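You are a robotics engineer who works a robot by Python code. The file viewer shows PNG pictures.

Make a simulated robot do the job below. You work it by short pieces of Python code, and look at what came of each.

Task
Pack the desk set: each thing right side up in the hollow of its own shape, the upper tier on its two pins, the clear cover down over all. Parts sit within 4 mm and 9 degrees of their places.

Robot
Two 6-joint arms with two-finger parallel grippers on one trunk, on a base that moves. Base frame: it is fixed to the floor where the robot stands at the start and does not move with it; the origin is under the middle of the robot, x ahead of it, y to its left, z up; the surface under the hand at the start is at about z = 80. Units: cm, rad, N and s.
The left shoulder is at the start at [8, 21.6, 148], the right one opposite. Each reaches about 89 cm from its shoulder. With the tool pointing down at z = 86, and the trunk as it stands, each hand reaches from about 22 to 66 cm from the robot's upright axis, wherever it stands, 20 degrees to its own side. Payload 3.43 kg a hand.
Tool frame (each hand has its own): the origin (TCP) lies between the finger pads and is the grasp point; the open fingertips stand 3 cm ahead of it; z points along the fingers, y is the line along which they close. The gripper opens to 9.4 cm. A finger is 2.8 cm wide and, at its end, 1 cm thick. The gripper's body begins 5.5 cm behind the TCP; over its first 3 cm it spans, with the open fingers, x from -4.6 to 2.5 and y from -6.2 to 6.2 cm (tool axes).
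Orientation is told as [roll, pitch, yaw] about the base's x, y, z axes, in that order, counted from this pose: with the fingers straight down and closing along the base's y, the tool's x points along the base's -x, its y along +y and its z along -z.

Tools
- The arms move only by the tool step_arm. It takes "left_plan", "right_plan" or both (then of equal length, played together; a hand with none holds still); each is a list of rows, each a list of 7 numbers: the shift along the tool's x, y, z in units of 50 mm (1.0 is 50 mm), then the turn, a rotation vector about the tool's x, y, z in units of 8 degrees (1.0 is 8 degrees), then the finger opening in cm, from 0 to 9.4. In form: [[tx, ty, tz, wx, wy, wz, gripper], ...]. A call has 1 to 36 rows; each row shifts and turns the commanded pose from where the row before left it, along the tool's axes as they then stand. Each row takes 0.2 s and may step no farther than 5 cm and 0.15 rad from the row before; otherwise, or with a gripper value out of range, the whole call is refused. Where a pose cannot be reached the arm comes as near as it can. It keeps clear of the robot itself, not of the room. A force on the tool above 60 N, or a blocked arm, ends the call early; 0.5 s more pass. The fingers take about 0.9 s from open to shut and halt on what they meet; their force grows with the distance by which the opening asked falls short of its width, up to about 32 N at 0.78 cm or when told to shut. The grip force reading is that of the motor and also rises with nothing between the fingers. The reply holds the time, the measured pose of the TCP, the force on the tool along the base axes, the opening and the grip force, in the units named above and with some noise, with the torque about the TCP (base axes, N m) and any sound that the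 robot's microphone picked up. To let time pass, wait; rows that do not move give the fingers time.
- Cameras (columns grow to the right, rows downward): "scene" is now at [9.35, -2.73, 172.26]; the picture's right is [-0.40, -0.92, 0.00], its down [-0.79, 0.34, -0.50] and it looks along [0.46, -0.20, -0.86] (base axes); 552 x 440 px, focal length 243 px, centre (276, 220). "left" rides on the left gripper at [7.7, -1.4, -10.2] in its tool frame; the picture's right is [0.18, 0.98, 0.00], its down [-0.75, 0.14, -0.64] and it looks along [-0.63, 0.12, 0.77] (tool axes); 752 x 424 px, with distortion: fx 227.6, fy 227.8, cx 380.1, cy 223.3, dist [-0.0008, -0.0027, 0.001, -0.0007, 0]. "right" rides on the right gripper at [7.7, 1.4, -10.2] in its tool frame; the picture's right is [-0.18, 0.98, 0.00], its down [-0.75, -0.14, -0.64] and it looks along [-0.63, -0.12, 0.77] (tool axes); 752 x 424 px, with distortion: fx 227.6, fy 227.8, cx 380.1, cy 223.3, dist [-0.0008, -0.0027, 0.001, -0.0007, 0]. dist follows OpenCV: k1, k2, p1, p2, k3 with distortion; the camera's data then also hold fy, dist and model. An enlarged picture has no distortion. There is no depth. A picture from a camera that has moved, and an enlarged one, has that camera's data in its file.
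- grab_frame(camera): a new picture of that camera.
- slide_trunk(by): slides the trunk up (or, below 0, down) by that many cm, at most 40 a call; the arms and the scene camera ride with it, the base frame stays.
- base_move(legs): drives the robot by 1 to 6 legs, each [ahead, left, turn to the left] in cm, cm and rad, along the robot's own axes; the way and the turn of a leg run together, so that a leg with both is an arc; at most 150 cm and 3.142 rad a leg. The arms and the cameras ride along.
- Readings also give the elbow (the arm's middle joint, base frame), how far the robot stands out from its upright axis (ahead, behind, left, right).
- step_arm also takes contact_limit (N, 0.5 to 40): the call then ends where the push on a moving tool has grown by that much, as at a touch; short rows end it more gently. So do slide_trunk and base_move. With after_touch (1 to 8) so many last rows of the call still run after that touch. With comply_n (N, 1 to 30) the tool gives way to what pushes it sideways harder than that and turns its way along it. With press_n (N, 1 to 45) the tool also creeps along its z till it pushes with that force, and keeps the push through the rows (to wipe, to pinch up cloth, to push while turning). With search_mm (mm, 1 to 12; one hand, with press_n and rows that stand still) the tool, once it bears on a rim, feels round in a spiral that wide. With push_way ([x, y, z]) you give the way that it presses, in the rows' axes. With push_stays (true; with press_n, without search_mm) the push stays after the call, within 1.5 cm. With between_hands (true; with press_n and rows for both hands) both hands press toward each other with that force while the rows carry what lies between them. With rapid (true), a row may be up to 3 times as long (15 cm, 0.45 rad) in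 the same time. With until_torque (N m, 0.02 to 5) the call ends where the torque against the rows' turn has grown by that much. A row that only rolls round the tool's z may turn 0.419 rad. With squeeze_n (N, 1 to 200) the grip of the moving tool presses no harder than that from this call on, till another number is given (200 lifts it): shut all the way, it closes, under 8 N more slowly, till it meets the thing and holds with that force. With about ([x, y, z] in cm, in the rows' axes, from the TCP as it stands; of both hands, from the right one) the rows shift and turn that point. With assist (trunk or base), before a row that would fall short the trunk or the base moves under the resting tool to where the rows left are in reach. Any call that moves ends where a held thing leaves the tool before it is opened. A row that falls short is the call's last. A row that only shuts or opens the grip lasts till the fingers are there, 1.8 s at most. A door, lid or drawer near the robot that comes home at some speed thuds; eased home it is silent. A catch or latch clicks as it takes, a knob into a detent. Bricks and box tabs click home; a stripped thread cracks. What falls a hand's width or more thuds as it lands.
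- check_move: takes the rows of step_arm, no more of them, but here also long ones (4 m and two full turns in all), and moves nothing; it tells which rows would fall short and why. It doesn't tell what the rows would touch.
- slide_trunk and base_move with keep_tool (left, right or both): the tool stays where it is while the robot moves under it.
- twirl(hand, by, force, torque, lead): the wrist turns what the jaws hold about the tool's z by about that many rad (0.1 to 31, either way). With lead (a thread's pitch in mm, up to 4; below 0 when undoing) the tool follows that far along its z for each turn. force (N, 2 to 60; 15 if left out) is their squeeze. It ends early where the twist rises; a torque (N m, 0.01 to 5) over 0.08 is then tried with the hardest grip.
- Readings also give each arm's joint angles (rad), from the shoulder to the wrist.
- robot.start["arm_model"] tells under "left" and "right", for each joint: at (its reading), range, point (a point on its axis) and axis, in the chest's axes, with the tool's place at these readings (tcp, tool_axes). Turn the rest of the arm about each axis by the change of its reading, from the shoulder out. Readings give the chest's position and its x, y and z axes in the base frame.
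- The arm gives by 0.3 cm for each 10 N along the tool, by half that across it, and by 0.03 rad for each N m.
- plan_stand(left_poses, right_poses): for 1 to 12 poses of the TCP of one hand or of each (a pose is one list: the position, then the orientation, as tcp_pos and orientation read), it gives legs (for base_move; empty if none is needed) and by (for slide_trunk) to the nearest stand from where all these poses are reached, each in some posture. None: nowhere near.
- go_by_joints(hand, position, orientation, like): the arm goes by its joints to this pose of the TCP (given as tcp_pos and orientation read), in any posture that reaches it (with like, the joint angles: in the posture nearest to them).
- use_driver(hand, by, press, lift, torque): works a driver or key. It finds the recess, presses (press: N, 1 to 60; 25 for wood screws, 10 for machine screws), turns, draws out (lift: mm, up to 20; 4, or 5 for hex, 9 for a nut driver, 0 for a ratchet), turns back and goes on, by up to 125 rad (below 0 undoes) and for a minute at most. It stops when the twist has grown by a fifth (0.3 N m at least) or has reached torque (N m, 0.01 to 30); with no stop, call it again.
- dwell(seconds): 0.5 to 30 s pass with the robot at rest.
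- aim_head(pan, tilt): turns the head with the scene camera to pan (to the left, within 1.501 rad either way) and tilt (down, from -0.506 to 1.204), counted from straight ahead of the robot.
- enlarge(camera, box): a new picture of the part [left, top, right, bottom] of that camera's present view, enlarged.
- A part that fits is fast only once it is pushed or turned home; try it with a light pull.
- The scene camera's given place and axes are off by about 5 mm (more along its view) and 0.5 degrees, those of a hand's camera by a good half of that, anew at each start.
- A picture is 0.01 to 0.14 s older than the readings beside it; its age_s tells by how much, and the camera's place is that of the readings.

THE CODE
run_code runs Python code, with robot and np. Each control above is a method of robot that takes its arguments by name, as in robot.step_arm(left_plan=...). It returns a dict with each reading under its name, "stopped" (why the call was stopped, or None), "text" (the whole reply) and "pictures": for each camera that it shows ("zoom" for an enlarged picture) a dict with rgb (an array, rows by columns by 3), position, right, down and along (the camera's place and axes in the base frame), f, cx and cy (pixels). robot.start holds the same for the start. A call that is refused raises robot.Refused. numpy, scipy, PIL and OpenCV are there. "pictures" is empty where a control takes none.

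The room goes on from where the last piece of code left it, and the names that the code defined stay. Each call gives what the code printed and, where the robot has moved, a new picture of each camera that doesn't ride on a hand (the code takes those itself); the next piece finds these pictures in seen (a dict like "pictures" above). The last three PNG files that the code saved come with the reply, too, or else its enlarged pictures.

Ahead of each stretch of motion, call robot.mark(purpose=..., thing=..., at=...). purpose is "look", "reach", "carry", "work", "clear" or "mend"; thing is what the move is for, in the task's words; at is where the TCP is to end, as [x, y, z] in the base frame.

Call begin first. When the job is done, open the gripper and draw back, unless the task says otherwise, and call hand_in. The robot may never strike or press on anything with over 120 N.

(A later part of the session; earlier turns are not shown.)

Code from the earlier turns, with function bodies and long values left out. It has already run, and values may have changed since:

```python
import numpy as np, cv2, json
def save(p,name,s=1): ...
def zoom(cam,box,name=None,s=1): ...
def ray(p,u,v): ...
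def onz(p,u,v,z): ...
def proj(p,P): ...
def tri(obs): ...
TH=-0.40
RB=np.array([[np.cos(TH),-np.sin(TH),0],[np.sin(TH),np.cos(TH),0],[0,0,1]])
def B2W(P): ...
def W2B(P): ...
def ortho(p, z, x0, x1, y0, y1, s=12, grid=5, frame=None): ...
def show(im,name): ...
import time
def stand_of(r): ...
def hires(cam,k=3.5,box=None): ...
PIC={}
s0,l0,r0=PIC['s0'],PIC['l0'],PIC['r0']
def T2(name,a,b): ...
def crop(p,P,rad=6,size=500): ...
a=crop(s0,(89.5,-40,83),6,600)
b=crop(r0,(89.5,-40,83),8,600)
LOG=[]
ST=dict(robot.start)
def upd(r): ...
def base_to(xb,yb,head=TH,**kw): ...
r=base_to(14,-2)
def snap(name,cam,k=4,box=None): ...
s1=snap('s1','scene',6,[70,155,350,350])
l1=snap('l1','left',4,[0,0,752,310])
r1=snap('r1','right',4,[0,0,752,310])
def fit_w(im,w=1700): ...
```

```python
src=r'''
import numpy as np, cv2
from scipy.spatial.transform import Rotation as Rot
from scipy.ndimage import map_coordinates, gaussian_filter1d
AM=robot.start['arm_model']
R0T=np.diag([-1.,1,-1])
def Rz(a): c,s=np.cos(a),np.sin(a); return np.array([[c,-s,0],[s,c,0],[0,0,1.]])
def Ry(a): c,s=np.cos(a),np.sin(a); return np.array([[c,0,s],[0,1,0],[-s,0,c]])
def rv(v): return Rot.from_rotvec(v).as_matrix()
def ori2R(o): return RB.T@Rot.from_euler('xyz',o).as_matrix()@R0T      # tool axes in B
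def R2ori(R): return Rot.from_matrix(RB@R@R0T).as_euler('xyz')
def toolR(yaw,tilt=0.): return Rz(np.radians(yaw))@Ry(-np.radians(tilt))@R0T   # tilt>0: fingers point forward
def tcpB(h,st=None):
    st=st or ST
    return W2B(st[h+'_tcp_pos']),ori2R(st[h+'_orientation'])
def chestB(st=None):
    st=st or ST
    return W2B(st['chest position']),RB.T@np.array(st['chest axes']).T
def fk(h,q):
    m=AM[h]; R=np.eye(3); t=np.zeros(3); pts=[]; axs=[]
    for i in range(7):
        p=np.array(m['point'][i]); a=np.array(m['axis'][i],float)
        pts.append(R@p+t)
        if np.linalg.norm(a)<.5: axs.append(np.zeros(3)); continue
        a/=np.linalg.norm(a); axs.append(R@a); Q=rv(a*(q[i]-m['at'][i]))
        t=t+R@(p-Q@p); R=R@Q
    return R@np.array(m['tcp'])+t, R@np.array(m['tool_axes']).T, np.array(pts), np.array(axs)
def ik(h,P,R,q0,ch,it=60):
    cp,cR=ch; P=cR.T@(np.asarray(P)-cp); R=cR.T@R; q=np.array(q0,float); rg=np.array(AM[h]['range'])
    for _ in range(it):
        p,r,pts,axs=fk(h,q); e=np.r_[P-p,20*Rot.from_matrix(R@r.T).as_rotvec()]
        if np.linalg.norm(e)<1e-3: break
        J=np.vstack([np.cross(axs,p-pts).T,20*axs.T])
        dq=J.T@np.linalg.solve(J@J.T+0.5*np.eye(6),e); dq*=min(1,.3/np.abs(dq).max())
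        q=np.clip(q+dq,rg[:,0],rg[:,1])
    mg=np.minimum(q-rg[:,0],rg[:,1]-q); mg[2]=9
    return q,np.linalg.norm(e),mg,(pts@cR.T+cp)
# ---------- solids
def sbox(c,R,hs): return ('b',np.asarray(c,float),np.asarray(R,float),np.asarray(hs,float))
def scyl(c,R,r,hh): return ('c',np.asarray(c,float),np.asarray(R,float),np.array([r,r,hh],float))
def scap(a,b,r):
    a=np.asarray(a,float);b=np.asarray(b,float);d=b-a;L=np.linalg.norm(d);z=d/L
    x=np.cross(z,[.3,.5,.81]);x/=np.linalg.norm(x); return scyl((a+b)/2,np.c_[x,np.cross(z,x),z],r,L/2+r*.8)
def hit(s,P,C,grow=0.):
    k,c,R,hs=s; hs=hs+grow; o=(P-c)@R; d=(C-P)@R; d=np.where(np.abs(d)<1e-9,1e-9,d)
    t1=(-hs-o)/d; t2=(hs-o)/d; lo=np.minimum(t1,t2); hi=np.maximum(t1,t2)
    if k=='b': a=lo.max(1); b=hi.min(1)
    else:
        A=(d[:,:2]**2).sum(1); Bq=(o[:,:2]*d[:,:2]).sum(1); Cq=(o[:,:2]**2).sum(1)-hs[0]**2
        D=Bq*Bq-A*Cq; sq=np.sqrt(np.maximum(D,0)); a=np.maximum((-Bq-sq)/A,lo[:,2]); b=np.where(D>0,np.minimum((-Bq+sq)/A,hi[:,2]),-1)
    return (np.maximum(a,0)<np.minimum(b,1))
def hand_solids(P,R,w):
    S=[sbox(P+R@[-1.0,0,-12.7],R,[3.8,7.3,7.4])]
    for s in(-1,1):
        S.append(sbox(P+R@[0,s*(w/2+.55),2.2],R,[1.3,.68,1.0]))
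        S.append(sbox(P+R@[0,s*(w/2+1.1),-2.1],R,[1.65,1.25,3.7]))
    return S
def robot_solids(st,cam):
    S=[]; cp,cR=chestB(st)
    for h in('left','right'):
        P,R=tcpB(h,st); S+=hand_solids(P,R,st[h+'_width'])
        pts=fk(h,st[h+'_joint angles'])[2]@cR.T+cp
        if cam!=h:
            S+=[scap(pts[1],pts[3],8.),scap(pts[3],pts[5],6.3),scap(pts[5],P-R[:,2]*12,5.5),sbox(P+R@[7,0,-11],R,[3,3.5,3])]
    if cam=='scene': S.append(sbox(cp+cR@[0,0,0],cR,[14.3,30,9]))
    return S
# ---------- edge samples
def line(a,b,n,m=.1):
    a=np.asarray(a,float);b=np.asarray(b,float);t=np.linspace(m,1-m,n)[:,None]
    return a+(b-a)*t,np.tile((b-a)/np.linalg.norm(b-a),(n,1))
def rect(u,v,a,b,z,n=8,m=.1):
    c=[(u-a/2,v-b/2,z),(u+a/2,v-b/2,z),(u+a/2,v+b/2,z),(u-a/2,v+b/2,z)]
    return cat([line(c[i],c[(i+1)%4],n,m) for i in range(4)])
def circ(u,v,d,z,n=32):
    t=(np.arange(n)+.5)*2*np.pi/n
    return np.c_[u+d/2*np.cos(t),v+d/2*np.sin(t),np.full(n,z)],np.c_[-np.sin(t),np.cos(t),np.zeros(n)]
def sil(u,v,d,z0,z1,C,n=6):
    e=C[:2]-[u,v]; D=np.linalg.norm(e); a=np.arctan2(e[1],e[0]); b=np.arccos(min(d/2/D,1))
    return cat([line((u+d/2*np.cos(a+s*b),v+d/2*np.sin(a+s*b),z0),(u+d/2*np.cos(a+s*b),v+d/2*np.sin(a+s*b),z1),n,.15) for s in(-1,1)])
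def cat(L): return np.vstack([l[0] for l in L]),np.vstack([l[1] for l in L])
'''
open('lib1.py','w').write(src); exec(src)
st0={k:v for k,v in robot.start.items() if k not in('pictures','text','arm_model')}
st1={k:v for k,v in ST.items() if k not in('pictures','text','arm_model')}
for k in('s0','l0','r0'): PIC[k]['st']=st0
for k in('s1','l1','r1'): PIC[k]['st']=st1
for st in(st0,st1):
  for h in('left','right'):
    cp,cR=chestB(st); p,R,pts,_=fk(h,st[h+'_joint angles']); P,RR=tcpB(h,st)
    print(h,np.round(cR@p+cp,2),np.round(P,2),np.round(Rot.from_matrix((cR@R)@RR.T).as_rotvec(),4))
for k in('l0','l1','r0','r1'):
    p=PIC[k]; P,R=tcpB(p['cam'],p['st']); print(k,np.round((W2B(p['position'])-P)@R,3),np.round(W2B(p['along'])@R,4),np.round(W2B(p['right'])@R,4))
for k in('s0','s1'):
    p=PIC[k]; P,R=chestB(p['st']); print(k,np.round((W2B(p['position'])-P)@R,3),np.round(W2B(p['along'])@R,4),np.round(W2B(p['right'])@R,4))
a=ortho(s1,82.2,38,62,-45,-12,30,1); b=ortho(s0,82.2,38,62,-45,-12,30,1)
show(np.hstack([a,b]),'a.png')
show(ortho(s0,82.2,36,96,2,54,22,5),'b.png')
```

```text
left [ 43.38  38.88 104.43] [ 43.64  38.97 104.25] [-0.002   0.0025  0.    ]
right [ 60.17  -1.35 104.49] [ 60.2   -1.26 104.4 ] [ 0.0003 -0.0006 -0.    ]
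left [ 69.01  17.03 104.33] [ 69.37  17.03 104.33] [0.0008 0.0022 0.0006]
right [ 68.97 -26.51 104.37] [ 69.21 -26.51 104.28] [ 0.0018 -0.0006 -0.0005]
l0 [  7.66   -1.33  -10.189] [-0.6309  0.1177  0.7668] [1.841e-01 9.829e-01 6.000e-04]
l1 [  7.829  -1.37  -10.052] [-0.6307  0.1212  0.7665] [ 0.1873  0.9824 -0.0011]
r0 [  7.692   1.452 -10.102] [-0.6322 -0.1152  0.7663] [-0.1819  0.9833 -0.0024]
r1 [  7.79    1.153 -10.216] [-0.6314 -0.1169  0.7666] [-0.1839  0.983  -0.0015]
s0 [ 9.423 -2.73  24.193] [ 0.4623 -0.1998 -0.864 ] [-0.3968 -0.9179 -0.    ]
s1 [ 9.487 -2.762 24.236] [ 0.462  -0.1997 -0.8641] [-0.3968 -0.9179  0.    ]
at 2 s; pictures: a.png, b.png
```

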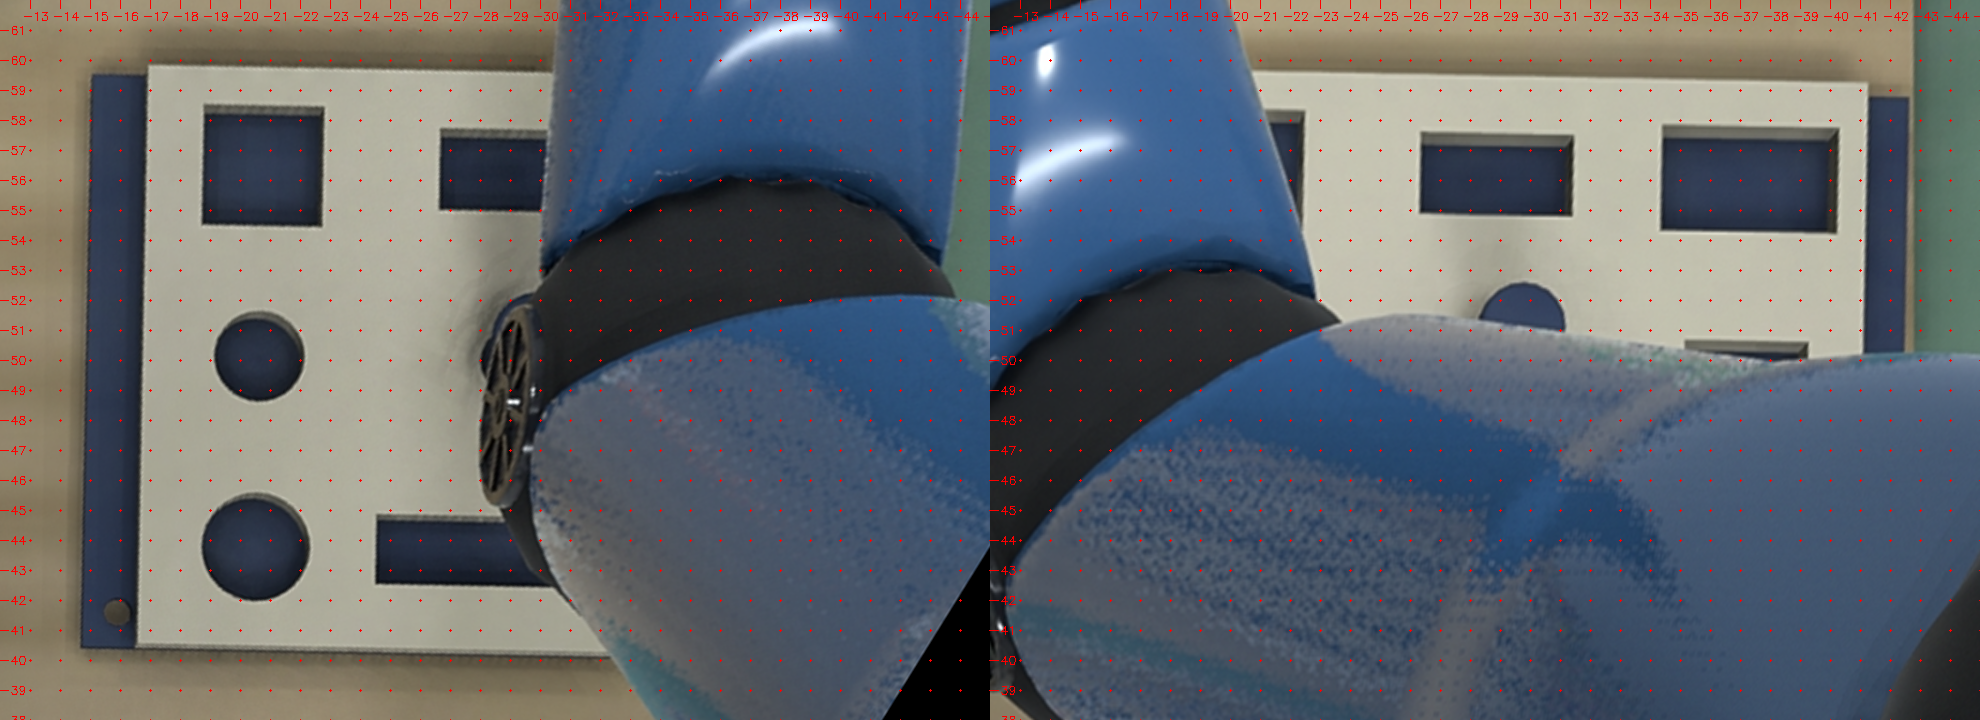

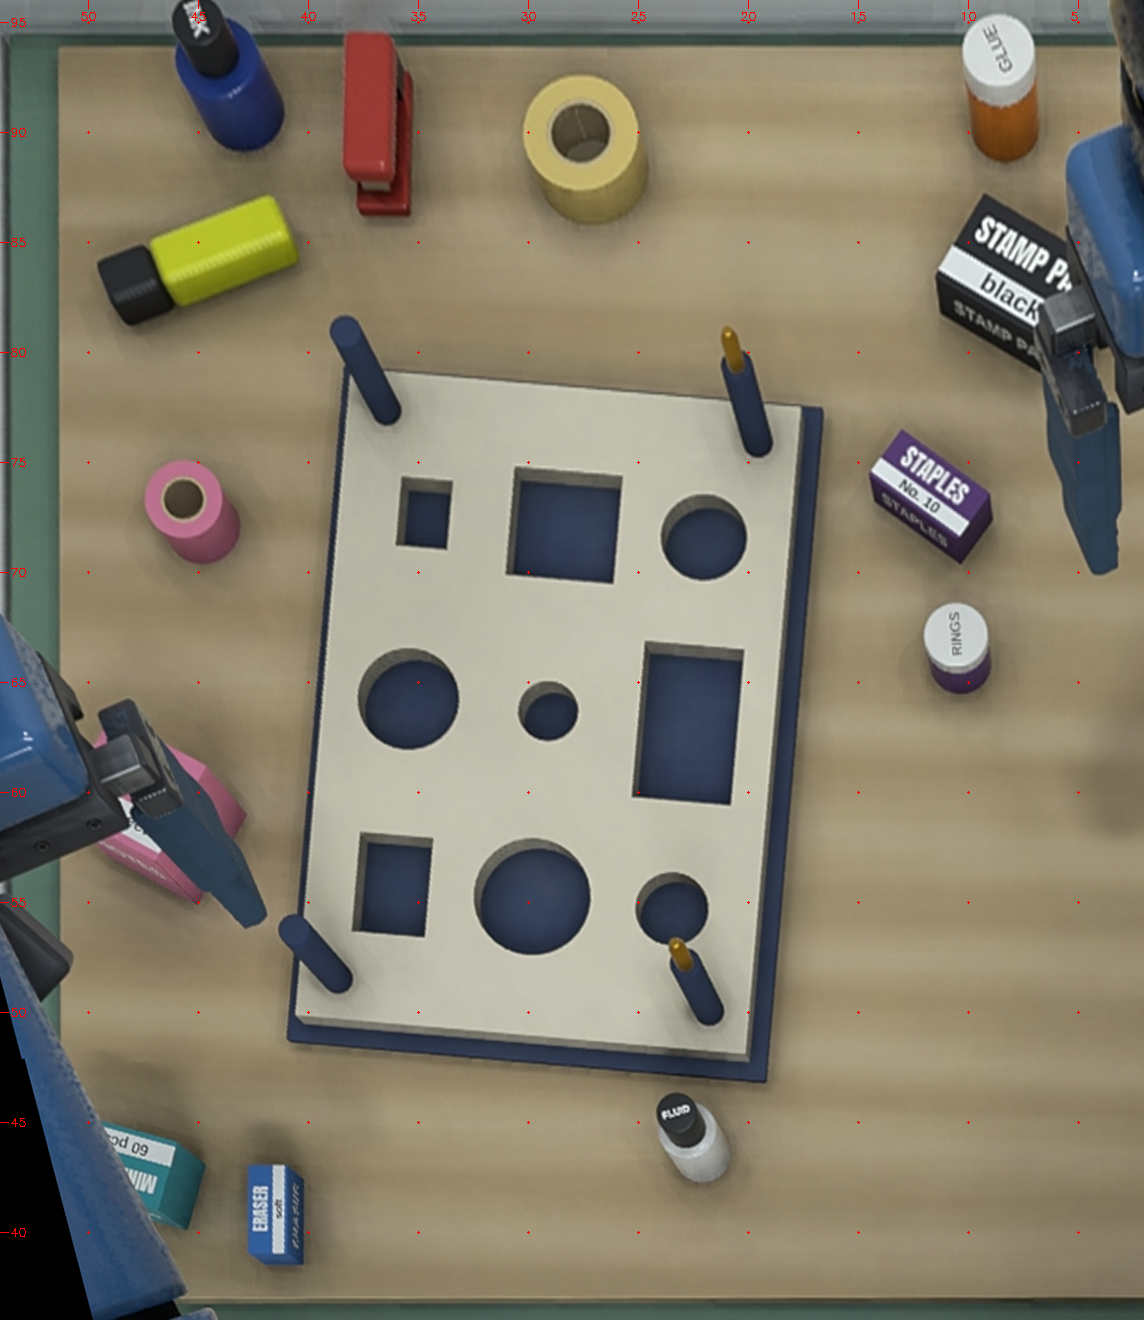

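```python
src=r'''
PAR={};PRI={};OBJ={};SLOT={}
def setp(n,v,s=None):
    PAR[n]=float(v)
    if s is not None: PRI[n]=(float(v),s)
for c,sp,sr in(('left',.3,.006),('right',.3,.006),('scene',.6,.01)):
    for i in range(6): setp(f'cam.{c}.{i}',0,sp if i<3 else sr)
setp('zt',80.9,1.)
class G:
    def __init__(s,over=None): s.used=set(); s.over=over or {}
    def __call__(s,n): s.used.add(n); return s.over.get(n,PAR[n])
def reg_pic(name,sp=.05,sr=.0007):
    p=PIC[name]; p['name']=name
    for i in range(6): setp(f'pic.{name}.{i}',0,sp if i<3 else sr)
    R=np.c_[W2B(p['right']),W2B(p['down']),W2B(p['along'])]; U,_,V=np.linalg.svd(R)
    p['R0']=U@V; p['C0']=W2B(p['position']); p['slots']=dict(SLOT)
    p['img']=cv2.GaussianBlur(p['rgb'],(0,0),.6); p['rob']=robot_solids(p['st'],p['cam'])
def cam(g,p):
    a=np.array([g(f"cam.{p['cam']}.{i}")+g(f"pic.{p['name']}.{i}") for i in range(6)])
    return p['C0']+p['R0']@a[:3], p['R0']@rv(a[3:])
def pj(p,C,R,P):
    q=(P-C)@R; return np.stack([p['cx']+p['f']*q[...,0]/q[...,2],p['cy']+p['f']*q[...,1]/q[...,2]],-1)
def cpic(p):
    C,R=cam(G(),p); q=dict(p); q['position']=B2W(C); q['right']=B2W(R[:,0]); q['down']=B2W(R[:,1]); q['along']=B2W(R[:,2]); return q
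# pose slots: ('rest',key,support) ; ('free',key) ; ('in',key,parent)
def pose(g,name,slots):
    s=slots[name]; k=s[1]
    if s[0]=='rest':
        return np.array([g(k+'.x'),g(k+'.y'),g('zt')]),Rz(np.radians(g(k+'.yaw')))
    if s[0]=='free':
        return np.array([g(k+'.x'),g(k+'.y'),g(k+'.z')]),rv(np.radians([g(k+'.rx'),g(k+'.ry'),0]))@Rz(np.radians(g(k+'.yaw')))
    if s[0]=='in':
        P,R=pose(g,s[2],slots)
        return P+R@np.array([g(k+'.x'),g(k+'.y'),g(s[2]+'.t')+g(k+'.z')]),R@rv(np.radians([g(k+'.rx'),g(k+'.ry'),0]))@Rz(np.radians(g(k+'.yaw')))
def rest(name,x,y,yaw,key=None):
    key=key or name+'@0'; SLOT[name]=('rest',key); setp(key+'.x',x);setp(key+'.y',y);setp(key+'.yaw',yaw)
I3=np.eye(3)
def hollow_edges(g,pre,H,zf,ztp,C):
    E=[];V=[]
    for h,k in H.items():
        n=f'{pre}.{h}'; u,v,a=g(n+'.u'),g(n+'.v'),g(n+'.a')
        f=(lambda z:circ(u,v,a,z,32)) if k=='c' else (lambda z:rect(u,v,a,g(n+'.b'),z,8))
        e=f(ztp); E.append(e); V.append(np.ones(32,bool))
        e=f(zf); Q=e[0]+(C-e[0])*((ztp-zf)/(C[2]-zf))
        ins=(np.hypot(Q[:,0]-u,Q[:,1]-v)<a/2-.15) if k=='c' else ((abs(Q[:,0]-u)<a/2-.15)&(abs(Q[:,1]-v)<g(n+'.b')/2-.15))
        E.append(e); V.append(ins)
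    return E,V
TRH=dict(stamp='r',notes='r',ink='c',pins='c',fluid='c',pad='r',clips='r',tape='c',glue='c')
TIH=dict(tack='r',rings='c',washi='c',staples='r',flags='r',marker='r',eraser='r',stapler='r')
def m_tray(g,C):
    t,d=g('tray.t'),g('tray.d'); L,W,L2,W2=[g('tray.'+k) for k in('L','W','L2','W2')]
    E,V=hollow_edges(g,'tray',TRH,t,t+d,C)
    E+=[rect(0,0,L,W,t+d,24,.03),rect(0,0,L,W,t,24,.03),rect(0,0,L2,W2,t,24,.03),rect(0,0,L2,W2,0,24,.03)]
    V+=[np.ones(96,bool)]*2
    S=[sbox([0,0,t/2],I3,[L2/2,W2/2,t/2])]; ph=g('tray.ph'); pd=g('tray.pd')
    V[-1]=~hit(sbox([0,0,t+d/2],I3,[L/2,W/2,d/2]),E[-3][0],C,-.02)
    ee=E[-2][0]; out=np.c_[np.where(abs(ee[:,0])>L2/2-1e-6,np.sign(ee[:,0]),0),np.where(abs(ee[:,1])>W2/2-1e-6,np.sign(ee[:,1]),0),np.zeros(96)]
    front=((C-ee)*out).sum(1)>0; occ=hit(sbox([0,0,t+d/2],I3,[L/2,W/2,d/2]),ee,C,.05)
    V+=[~front&~occ,front]
    for su in(-1,1):
        for sv in(-1,1):
            u,v=su*g('tray.pu'),sv*g('tray.pv'); S.append(scyl([u,v,(t+d+ph)/2],I3,pd/2,(ph-t-d)/2))
            new=[circ(u,v,pd,ph,12),circ(u,v,pd,t+d,12),sil(u,v,pd,t+d,ph,C)]
            if sv<0:
                nd,nh=g('tray.nd'),g('tray.nh'); S.append(scyl([u,v,(ph+nh)/2],I3,nd/2,(nh-ph)/2)); new.append(sil(u,v,nd,ph,nh-.4,C,4))
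            E+=new; V+=[np.ones(len(e[0]),bool) for e in new]
    return (*cat(E),np.concatenate(V),S)
def m_tier(g,C):
    t,d=g('tier.t'),g('tier.d'); L,W,L2=[g('tier.'+k) for k in('L','W','L2')]
    E,V=hollow_edges(g,'tier',TIH,t,t+d,C)
    new=[rect(0,0,L,W,t+d,24,.03)]
    S=[sbox([0,0,t/2],I3,[L2/2,W/2,t/2])]; cb=sbox([0,0,t+d/2],I3,[L/2,W/2,d/2])
    kd,kh=g('tier.kd'),g('tier.kh'); ku,kv=g('tier.ku'),g('tier.kv'); S.append(scyl([ku,kv,(t+d+kh)/2],I3,kd/2,(kh-t-d)/2))
    new+=[circ(ku,kv,kd,kh,24),circ(ku,kv,kd,t+d,24),sil(ku,kv,kd,t+d,kh,C)]
    E+=new; V+=[np.ones(len(e[0]),bool) for e in new]
    for s in(-1,1):
        e=line((s*L2/2,-W/2,t),(s*L2/2,W/2,t),24,.03); E.append(e); V.append(np.full(24,s*C[0]<L2/2)&~hit(cb,e[0],C,.05))
        e=line((s*L2/2,-W/2,0),(s*L2/2,W/2,0),24,.03); E.append(e); V.append(np.full(24,s*C[0]>L2/2))
        e=line((s*L/2,-W/2,t),(s*L/2,W/2,t),24,.03); E.append(e); V.append(np.full(24,s*C[0]>L/2+3))
        e=circ(s*g('tier.hu'),g('tier.hv'),g('tier.hd'),t,16); E.append(e); V.append(~hit(cb,e[0],C,.05))
        e=line((-L2/2,s*W/2,0),(L2/2,s*W/2,0),24,.03); E.append(e); V.append(np.full(24,s*C[1]>W/2+3))
    return (*cat(E),np.concatenate(V),S)
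def box_edges(u,v,a,b,z0,z1,n=8):
    E=[rect(u,v,a,b,z1,n),rect(u,v,a,b,z0,n)]+[line((u+i*a/2,v+j*b/2,z0),(u+i*a/2,v+j*b/2,z1),4,.2) for i in(-1,1) for j in(-1,1)]
    return E,sbox([u,v,(z0+z1)/2],I3,[a/2,b/2,(z1-z0)/2])
def cyl_edges(d,z0,z1,C,u=0,v=0,bottom=True):
    return [circ(u,v,d,z1),sil(u,v,d,z0,z1,C)]+([circ(u,v,d,z0)] if bottom else []),scyl([u,v,(z0+z1)/2],I3,d/2,(z1-z0)/2)
def m_box(n):
    def f(g,C):
        E,S=box_edges(0,0,g(n+'.a'),g(n+'.b'),0,g(n+'.h')); P,T=cat(E); return P,T,np.ones(len(P),bool),[S]
    return f
def m_cyl(n,hole=False):
    def f(g,C):
        E,S=cyl_edges(g(n+'.a'),0,g(n+'.h'),C)
        if hole: E.append(circ(0,0,g(n+'.i'),g(n+'.h')))
        P,T=cat(E); return P,T,np.ones(len(P),bool),[S]
    return f
def m_bottle(n):
    def f(g,C):
        a,h1,h,cd=g(n+'.a'),g(n+'.h1'),g(n+'.h'),g(n+'.cd')
        E=[circ(0,0,a,0),sil(0,0,a,0,h1-.3,C),circ(0,0,cd,h),sil(0,0,cd,h-1.3,h,C)]
        P,T=cat(E); return P,T,np.ones(len(P),bool),[scyl([0,0,h1/2],I3,a/2,h1/2),scyl([0,0,(h+h1)/2],I3,cd/2,(h-h1)/2)]
    return f
def world_solids(slots,skip=None):
    out=[]; g=G()
    for n in slots:
        if n==skip or slots[n] is None or n=='cover': continue
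        P,R=pose(g,n,slots)
        for k,c,r,hs in OBJ[n](g,np.array([30,0,50.]))[3]: out.append((n,(k,P+R@c,R@r,hs)))
    return out
def block(g,p,n):
    C,R=cam(g,p); P0,R0=pose(g,n,p['slots']); Cl=(C-P0)@R0
    P,T,V,S=OBJ[n](g,Cl); return C,R,P@R0.T+P0,T@R0.T,V,S,P,Cl
def measure(p,n,wcm,thr=5.,ws=None):
    C,R,P,T,V,S,Pl,Cl=block(G(),p,n); V=V.copy()
    dep=(P-C)@R[:,2]; V&=dep>2
    if not V.any(): return None
    uv=pj(p,C,R,P); H,W=p['img'].shape[:2]
    V&=(uv[:,0]>12)&(uv[:,0]<W-12)&(uv[:,1]>12)&(uv[:,1]<H-12)
    if not V.any(): return None
    for s in S: V&=~hit(s,Pl,Cl,-.025)
    for s in p['rob']: V&=~hit(s,P,C)
    for m,s in (ws or world_solids(p['slots'])):
        if m!=n: V&=~hit(s,P,C,-.03 if (m in('tray','tier') and s[0]=='b') else .12)
    sl=p['slots'][n]
    if sl[0]=='in':   # hidden under the rim
        Pp,Rp=pose(G(),sl[2],p['slots']); V&=((P-Pp)@Rp[:,2])>PAR[sl[2]+'.t']+PAR[sl[2]+'.d']+.1
    if 'cover' in p['slots'] and n!='cover' and n!='stamp':
        Pp,Rp=pose(G(),'cover',p['slots']); k,c,r,hs=OBJ['cover'](G(),Cl)[3][0]; V&=~hit((k,Pp+Rp@c,Rp@r,hs),P,C,.2)
    idx=np.where(V)[0]
    if len(idx)<3: return None
    t=pj(p,C,R,P[idx]+T[idx]*.01)-uv[idx]; tl=np.linalg.norm(t,axis=1); t/=tl[:,None]; nn=np.c_[-t[:,1],t[:,0]]
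    wpx=np.maximum(wcm*p['f']/dep[idx],2.0); M=int(np.ceil(wpx.max()*1.3))+4; s=np.arange(-M,M+.01,.5)
    q=uv[idx][:,None,None,:]+nn[:,None,None,:]*s[None,:,None,None]+t[:,None,None,:]*np.array([-2,-1,0,1,2.])[None,None,:,None]
    q=q.reshape(len(idx),-1,2).astype(np.float32)
    pr=cv2.remap(p['img'],q[...,0],q[...,1],cv2.INTER_LINEAR,borderMode=cv2.BORDER_REPLICATE).astype(float).reshape(len(idx),len(s),5,3).mean(2)
    gm=np.linalg.norm(gaussian_filter1d(pr,1.6,axis=1,order=1),axis=2)*2
    pk=np.zeros_like(gm,bool); pk[:,1:-1]=(gm[:,1:-1]>gm[:,:-2])&(gm[:,1:-1]>=gm[:,2:])&(gm[:,1:-1]>thr)
    sc=np.where(pk&(abs(s)[None]<wpx[:,None]*1.3),np.sqrt(gm)*np.exp(-(s[None]/wpx[:,None])**2),0)
    j=sc.argmax(1); ok=sc.max(1)>0; j=np.clip(j,1,len(s)-2); a=np.arange(len(idx))
    y0,y1,y2=gm[a,j-1],gm[a,j],gm[a,j+1]; off=s[j]+.5*np.clip(.5*(y0-y2)/(y0-2*y1+y2-1e-9),-1,1)
    obs=uv[idx]+nn*off[:,None]
    sig=np.hypot(.6,.012*p['f']/dep[idx])
    if ok.sum()<3: return None
    return dict(p=p,n=n,idx=idx[ok],obs=obs[ok],nn=nn[ok],sig=sig[ok],wpx=wpx[ok],nvis=len(idx))
def resid(m,g):
    C,R,P=block(g,m['p'],m['n'])[:3]; return ((pj(m['p'],C,R,P[m['idx']])-m['obs'])*m['nn']).sum(1)
def solve(MS,free,it=3,extra=None):
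    for _ in range(it):
        names={};rows=[]
        for m in MS:
            g=G(); r=resid(m,g); fr=[k for k in g.used if free(k)]
            J=np.zeros((len(r),len(fr)))
            for i,k in enumerate(fr):
                names.setdefault(k,len(names)); J[:,i]=(resid(m,G({k:PAR[k]+1e-4}))-r)/1e-4
            c=np.maximum(m['wpx']*.35,m['sig']); w=1/(1+(r/c)**2)/m['sig']**2*.25
            rows.append((fr,J,r,w)); m['r']=r
        for f in (extra or []):
            g=G(); r=f(g); fr=[k for k in g.used if free(k)]; J=np.zeros((len(r),len(fr)))
            for i,k in enumerate(fr):
                names.setdefault(k,len(names)); J[:,i]=(f(G({k:PAR[k]+1e-4}))-r)/1e-4
            rows.append((fr,J,r,np.ones(len(r))))
        N=len(names); A=np.zeros((N,N)); b=np.zeros(N)
        for fr,J,r,w in rows:
            ii=[names[k] for k in fr]
            if ii: A[np.ix_(ii,ii)]+=J.T@(J*w[:,None]); b[ii]+=J.T@(w*r)
        for k,i in names.items():
            if k in PRI: mu,s=PRI[k]; A[i,i]+=1/s**2; b[i]+=(PAR[k]-mu)/s**2
            else: A[i,i]+=(.01 if k.split('.')[-1] in('yaw','rx','ry') else 1.)
        dx=np.linalg.solve(A,-b)
        for k,i in names.items(): PAR[k]+=dx[i]
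    Cv=np.linalg.inv(A); return {k:np.sqrt(Cv[i,i]) for k,i in names.items()}
def fit(pics,objs,free,widths=(.5,.3,.15,.1),extra=None,it=2):
    for w in widths:
        MS=[]
        for k in pics:
            p=PIC[k]; ws=world_solids(p['slots'])
            for n in objs:
                if p['slots'].get(n) is None: continue
                m=measure(p,n,w,ws=ws)
                if m: MS.append(m)
        sd=solve(MS,free,it,extra)
    return MS,sd
def report(MS):
    print('; '.join(f"{m['p']['name']}:{m['n']} {len(m['r'])}/{m['nvis']} {np.median(abs(m['r'])):.2f}" for m in MS))
def overlay(k,objs,centre=None,rad=6,size=450,MS=None):
    p=PIC[k]; g=G(); C,R=cam(g,p)
    if centre is None: s=size/p['rgb'].shape[1]; M=np.array([[s,0,0],[0,s,0.]]); sz=(size,int(p['rgb'].shape[0]*s))
    else:
        c=pj(p,C,R,np.array(centre,float)); s=size/(2*rad*p['f']/((centre-C)@R[:,2])); M=np.array([[s,0,size/2-s*c[0]],[0,s,size/2-s*c[1]]]); sz=(size,size)
    im=cv2.warpAffine(cv2.GaussianBlur(p['rgb'],(0,0),max(.01,.4/s)) if s<1 else p['rgb'],M,sz,flags=cv2.INTER_CUBIC)
    for n in objs:
        if p['slots'].get(n) is None: continue
        C,R,P,T,V,S,Pl,Cl=block(g,p,n); V=V&((P-C)@R[:,2]>2)
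        for s_ in S: V=V&~hit(s_,Pl,Cl,-.025)
        for u in pj(p,C,R,P[V])*s+M[:,2]:
            if abs(u).max()<5000: cv2.circle(im,(int(u[0]*8),int(u[1]*8)),10,(255,0,0) if n not in('tray','tier') else (0,255,0),-1,cv2.LINE_AA,3)
    cv2.putText(im,k,(4,14),0,.5,(255,255,0),1)
    return im
def pp(pre,sd=None): print(pre,{k[len(pre):]:(round(v,3) if not sd or k not in sd else f'{v:.3f}~{sd[k]:.3f}') for k,v in PAR.items() if k.startswith(pre)})
def sheet(ims,nc):
    ims=list(ims)
    while len(ims)%nc: ims.append(np.zeros_like(ims[0]))
    return np.vstack([np.hstack(ims[i:i+nc]) for i in range(0,len(ims),nc)])
'''
open('lib2.py','w').write(src); exec(src)
def o2b(c,r): return np.array([96-r/22,54-c/22])
OBJ['tray']=m_tray; OBJ['tier']=m_tier
rest('tray',63.67,29.04,-4.8); rest('tier',49.9,-29.0,-91.2)
for k,v in dict(t=.4,d=.9,L=29.5,W=20.7,L2=31,W2=22.1,ph=6.05,pd=1.25,pu=12.95,pv=8.48,nd=.65,nh=8.0).items(): setp('tray.'+k,v)
PRI['tray.nh']=(8.0,.05)
for h,(c,r,a,b) in dict(stamp=(425,514,3.1,2.3),notes=(564,525,4.9,4.9),ink=(704,537,3.85,0),pins=(408,698,4.55,0),fluid=(548,711,2.7,0),pad=(688,723,7,4.45),clips=(392,885,4.45,3.3),tape=(532,896,5.25,0),glue=(672,909,3.27,0)).items():
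    u,v,_=(np.r_[o2b(c,r)-[63.67,29.04],0])@Rz(np.radians(-4.8))
    for k,x in zip('uvab',(u,v,a,b)): setp(f'tray.{h}.{k}',x)
for k,v in dict(t=.5,d=.75,L=24.6,W=19.4,L2=28.3,kd=2.7,kh=3.9,ku=0,kv=0,hu=12.95,hv=-8.48,hd=.9).items(): setp('tier.'+k,v)
for h,(x,y,a,b) in dict(tack=(56.5,-20.8,4,4),rings=(50.15,-20.65,3,0),washi=(43.8,-20.5,3.6,0),staples=(56.3,-29.1,5.1,2.7),flags=(56.1,-37.5,5.9,3.5),marker=(43.65,-29,9,2.3),eraser=(49.7,-37.4,4.05,2.0),stapler=(43.5,-37.3,6.3,2.4)).items():
    u,v,_=np.array([x-49.9,y+29,0])@Rz(np.radians(-91.2))
    for k,x in zip('uvab',(u,v,a,b)): setp(f'tier.{h}.{k}',x)
for k in PIC: reg_pic(k)
PICS=['s0','l0','r0','s1','l1','r1']
show(sheet([overlay(k,['tray'],np.array([63.7,29,82.]),19,640) for k in PICS],3),'a.png')
```

```text
at 2 s; pictures: a.png
```

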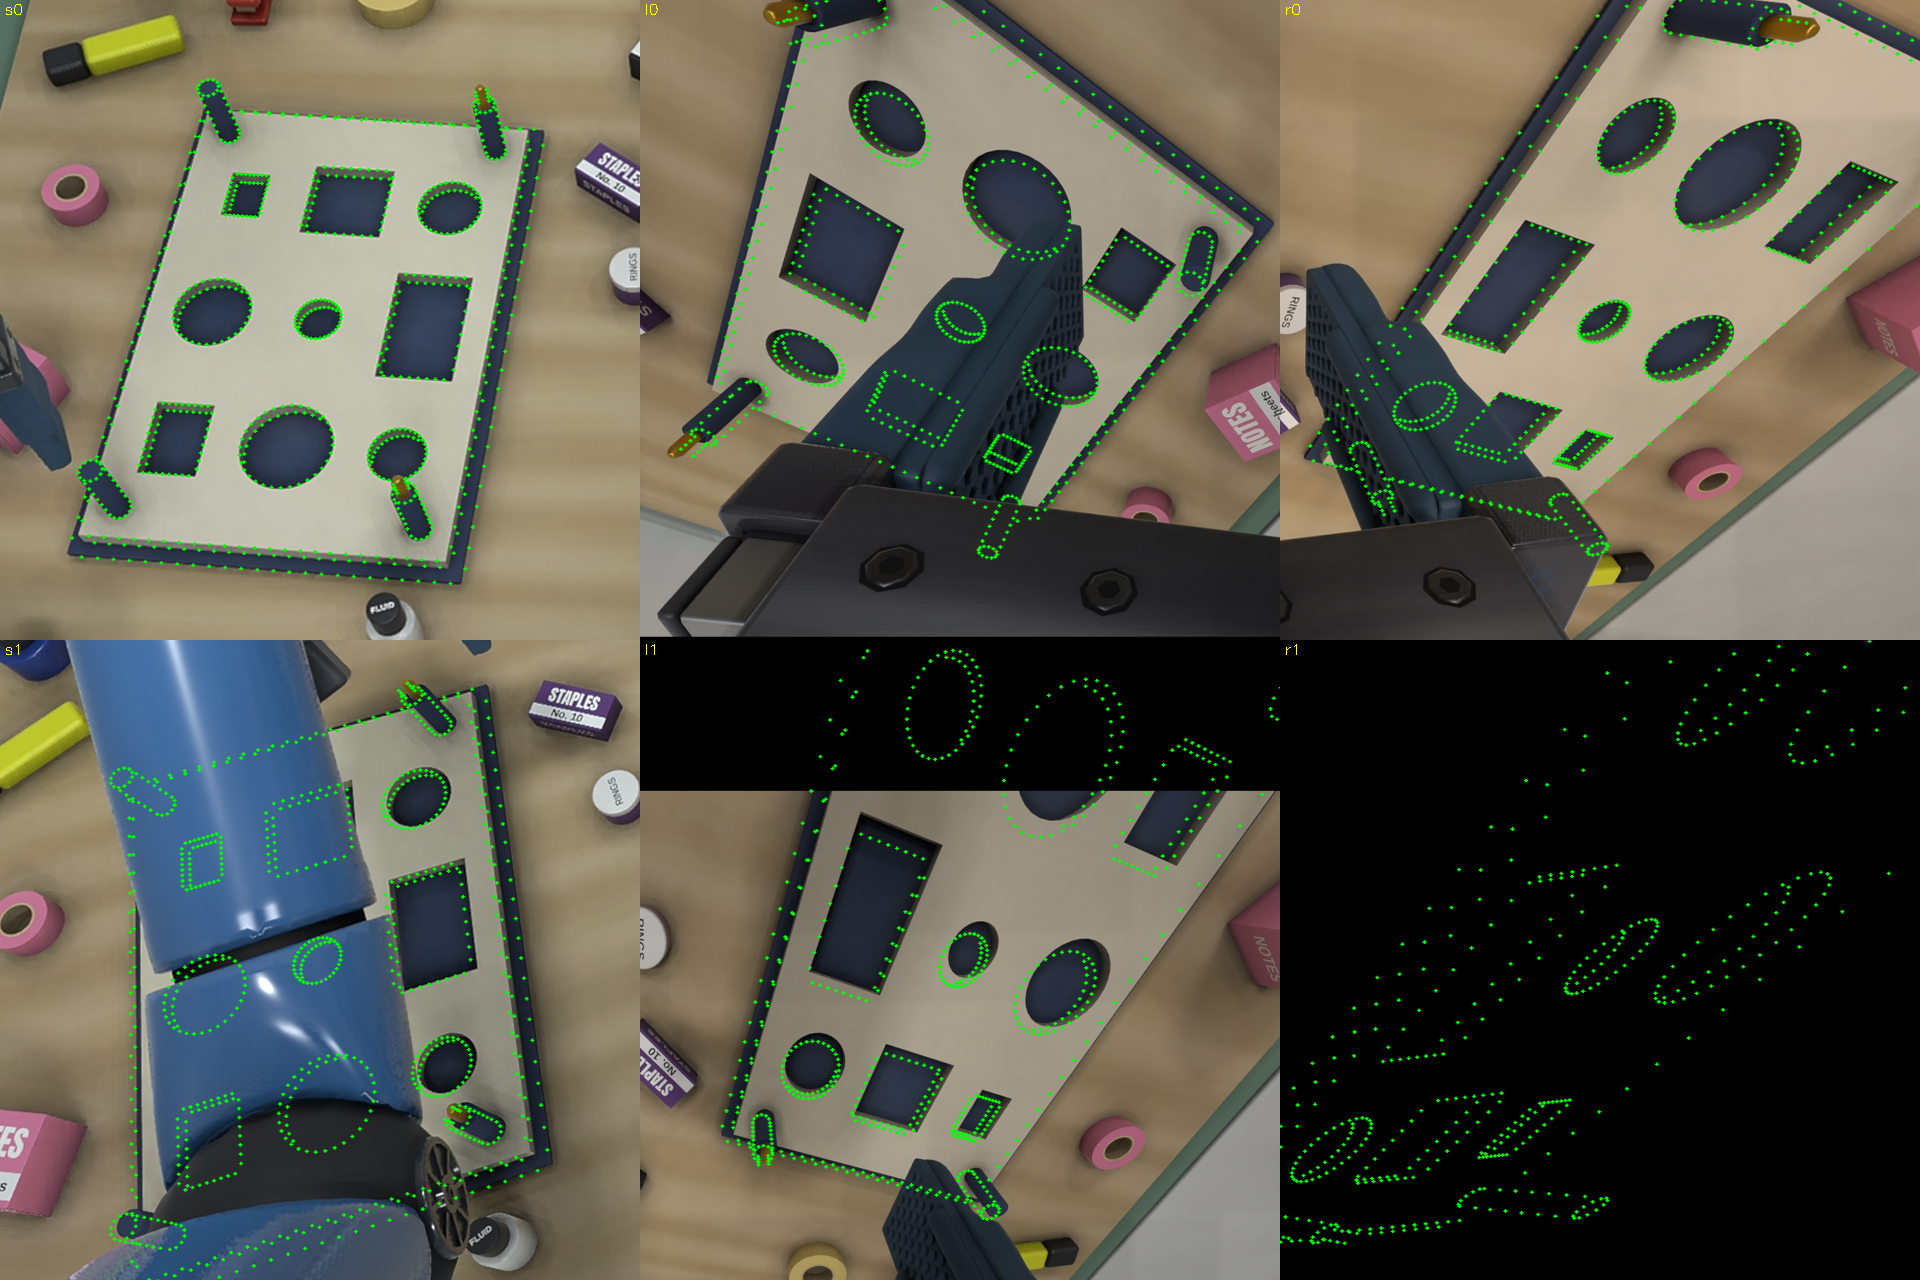

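```python
for k in PICS:
    for i in range(6): PRI[f'pic.{k}.{i}']=(0,.15 if i<3 else .002)
t0=time.time()
MS,sd=fit(PICS,['tray','tier'],lambda k:k.startswith(('cam.','pic.')) or '@' in k,widths=(.9,.7,.5,.35,.25))
report(MS)
hid=('tier.eraser','tier.stapler','tier.marker','tier.k')
MS,sd=fit(PICS,['tray','tier'],lambda k:not k.startswith(hid),widths=(.25,.15,.1,.07))
report(MS); print(time.time()-t0)
for pre in('cam.','pic.','tray','tier','zt'): pp(pre,sd)
show(sheet([overlay(k,['tray'],np.array([63.7,29,82.]),19,640) for k in PICS[:5]]+[overlay('s1',['tier'],np.array([50,-25,82.]),14,640)],3),'a.png')
```

```text
s0:tray 773/773 0.33; l0:tray 421/432 1.00; r0:tray 429/437 0.96; r0:tier 109/115 1.22; s1:tray 156/156 0.77; s1:tier 70/70 0.21; l1:tray 442/444 0.91; r1:tray 33/33 1.80; r1:tier 45/46 1.16
s0:tray 744/773 0.15; l0:tray 395/409 0.09; r0:tray 416/427 0.08; r0:tier 108/116 0.07; s1:tray 145/147 0.09; s1:tier 71/71 0.20; l1:tray 428/438 0.09; r1:tray 31/31 0.16; r1:tier 44/45 0.08
30.818069458007812
cam. {'left.0': '-0.184~0.218', 'left.1': '0.020~0.212', 'left.2': '0.347~0.218', 'left.3': '0.003~0.002', 'left.4': '0.001~0.002', 'left.5': '-0.002~0.003', 'right.0': '0.143~0.197', 'right.1': '-0.194~0.204', 'right.2': '-0.284~0.211', 'right.3': '0.001~0.002', 'right.4': '0.000~0.003', 'right.5': '0.002~0.003', 'scene.0': '0.130~0.240', 'scene.1': '0.177~0.246', 'scene.2': '-0.794~0.334', 'scene.3': '-0.000~0.002', 'scene.4': '0.001~0.002', 'scene.5': '-0.000~0.003'}
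pic. {'s0.0': '0.019~0.131', 's0.1': '0.005~0.132', 's0.2': '-0.036~0.124', 's0.3': '-0.000~0.002', 's0.4': '0.000~0.002', 's0.5': '-0.000~0.001', 'l0.0': '0.034~0.121', 'l0.1': '-0.029~0.113', 'l0.2': '0.019~0.109', 'l0.3': '0.001~0.002', 'l0.4': '0.001~0.002', 'l0.5': '-0.001~0.001', 'r0.0': '-0.121~0.118', 'r0.1': '0.010~0.115', 'r0.2': '-0.028~0.110', 'r0.3': '-0.000~0.002', 'r0.4': '-0.001~0.002', 'r0.5': '-0.001~0.002', 's1.0': '-0.010~0.131', 's1.1': '0.006~0.133', 's1.2': '-0.013~0.123', 's1.3': '0.000~0.002', 's1.4': '-0.000~0.002', 's1.5': '0.000~0.001', 'l1.0': '-0.080~0.115', 'l1.1': '0.034~0.112', 'l1.2': '0.068~0.109', 'l1.3': '-0.000~0.002', 'l1.4': '-0.000~0.002', 'l1.5': '0.001~0.001', 'r1.0': '0.157~0.123', 'r1.1': '-0.059~0.119', 'r1.2': '-0.043~0.115', 'r1.3': '0.001~0.002', 'r1.4': '0.001~0.002', 'r1.5': '0.001~0.002'}
tray {'@0.x': '63.315~0.235', '@0.y': '28.966~0.243', '@0.yaw': '-4.935~0.181', '.t': '0.465~0.022', '.d': '0.893~0.008', '.L': '29.621~0.131', '.W': '20.626~0.092', '.L2': '31.135~0.138', '.W2': '22.144~0.099', '.ph': '5.955~0.035', '.pd': '1.372~0.009', '.pu': '13.004~0.058', '.pv': '8.505~0.038', '.nd': '0.739~0.014', '.nh': '8.000~0.050', '.stamp.u': '8.511~0.039', '.stamp.v': '6.410~0.031', '.stamp.a': '3.164~0.023', '.stamp.b': '2.360~0.024', '.notes.u': '8.511~0.039', '.notes.v': '0.004~0.011', '.notes.a': '4.965~0.029', '.notes.b': '4.963~0.030', '.ink.u': '8.510~0.039', '.ink.v': '-6.400~0.030', '.ink.a': '3.940~0.021', '.ink.b': 0.0, '.pins.u': '0.002~0.009', '.pins.v': '6.406~0.030', '.pins.a': '4.644~0.023', '.pins.b': 0.0, '.fluid.u': '0.004~0.009', '.fluid.v': '0.001~0.009', '.fluid.a': '2.750~0.016', '.fluid.b': 0.0, '.pad.u': '0.004~0.009', '.pad.v': '-6.404~0.029', '.pad.a': '7.170~0.034', '.pad.b': '4.568~0.023', '.clips.u':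 '-8.501~0.038', '.clips.v': '6.405~0.030', '.clips.a': '4.561~0.024', '.clips.b': '3.362~0.021', '.tape.u': '-8.502~0.038', '.tape.v': '-0.002~0.008', '.tape.a': '5.342~0.025', '.tape.b': 0.0, '.glue.u': '-8.503~0.039', '.glue.v': '-6.406~0.030', '.glue.a': '3.347~0.018', '.glue.b': 0.0}
tier {'@0.x': '49.482~0.408', '@0.y': '-29.173~0.224', '@0.yaw': '-91.107~0.188', '.t': '0.450~0.092', '.d': '0.752~0.038', '.L': '24.785~0.137', '.W': '19.457~0.728', '.L2': '28.355~0.170', '.kd': 2.7, '.kh': 3.9, '.ku': 0.0, '.kv': 0.0, '.hu': '12.950~1.000', '.hv': '-8.480~1.000', '.hd': '0.900~1.000', '.tack.u': '-8.492~0.054', '.tack.v': '6.424~0.364', '.tack.a': '4.058~0.027', '.tack.b': '4.061~0.025', '.rings.u': '-8.353~1.000', '.rings.v': '0.075~1.000', '.rings.a': '3.000~1.000', '.rings.b': 0.0, '.washi.u': '-8.370~1.000', '.washi.v': '-6.277~1.000', '.washi.a': '3.600~1.000', '.washi.b': 0.0, '.staples.u': '-0.008~0.037', '.staples.v': '6.447~0.534', '.staples.a': '5.159~0.038', '.staples.b': '2.723~0.906', '.flags.u': '8.496~0.046', '.flags.v': '6.434~0.534', '.flags.a': '5.984~0.065', '.flags.b': '3.540~0.906', '.marker.u': 0.131, '.marker.v': -6.249, '.marker.a': 9.0, '.marker.b': 2.3, '.eraser.u': 8.402, '.eraser.v': -0.024, '.eraser.a': 4.05, '.eraser.b': 2.0, '.stapler.u': 8.432, '.stapler.v': -6.225, '.stapler.a': 6.3, '.stapler.b': 2.4}
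zt {'': '81.025~0.269'}
at 2 s; pictures: a.png
```

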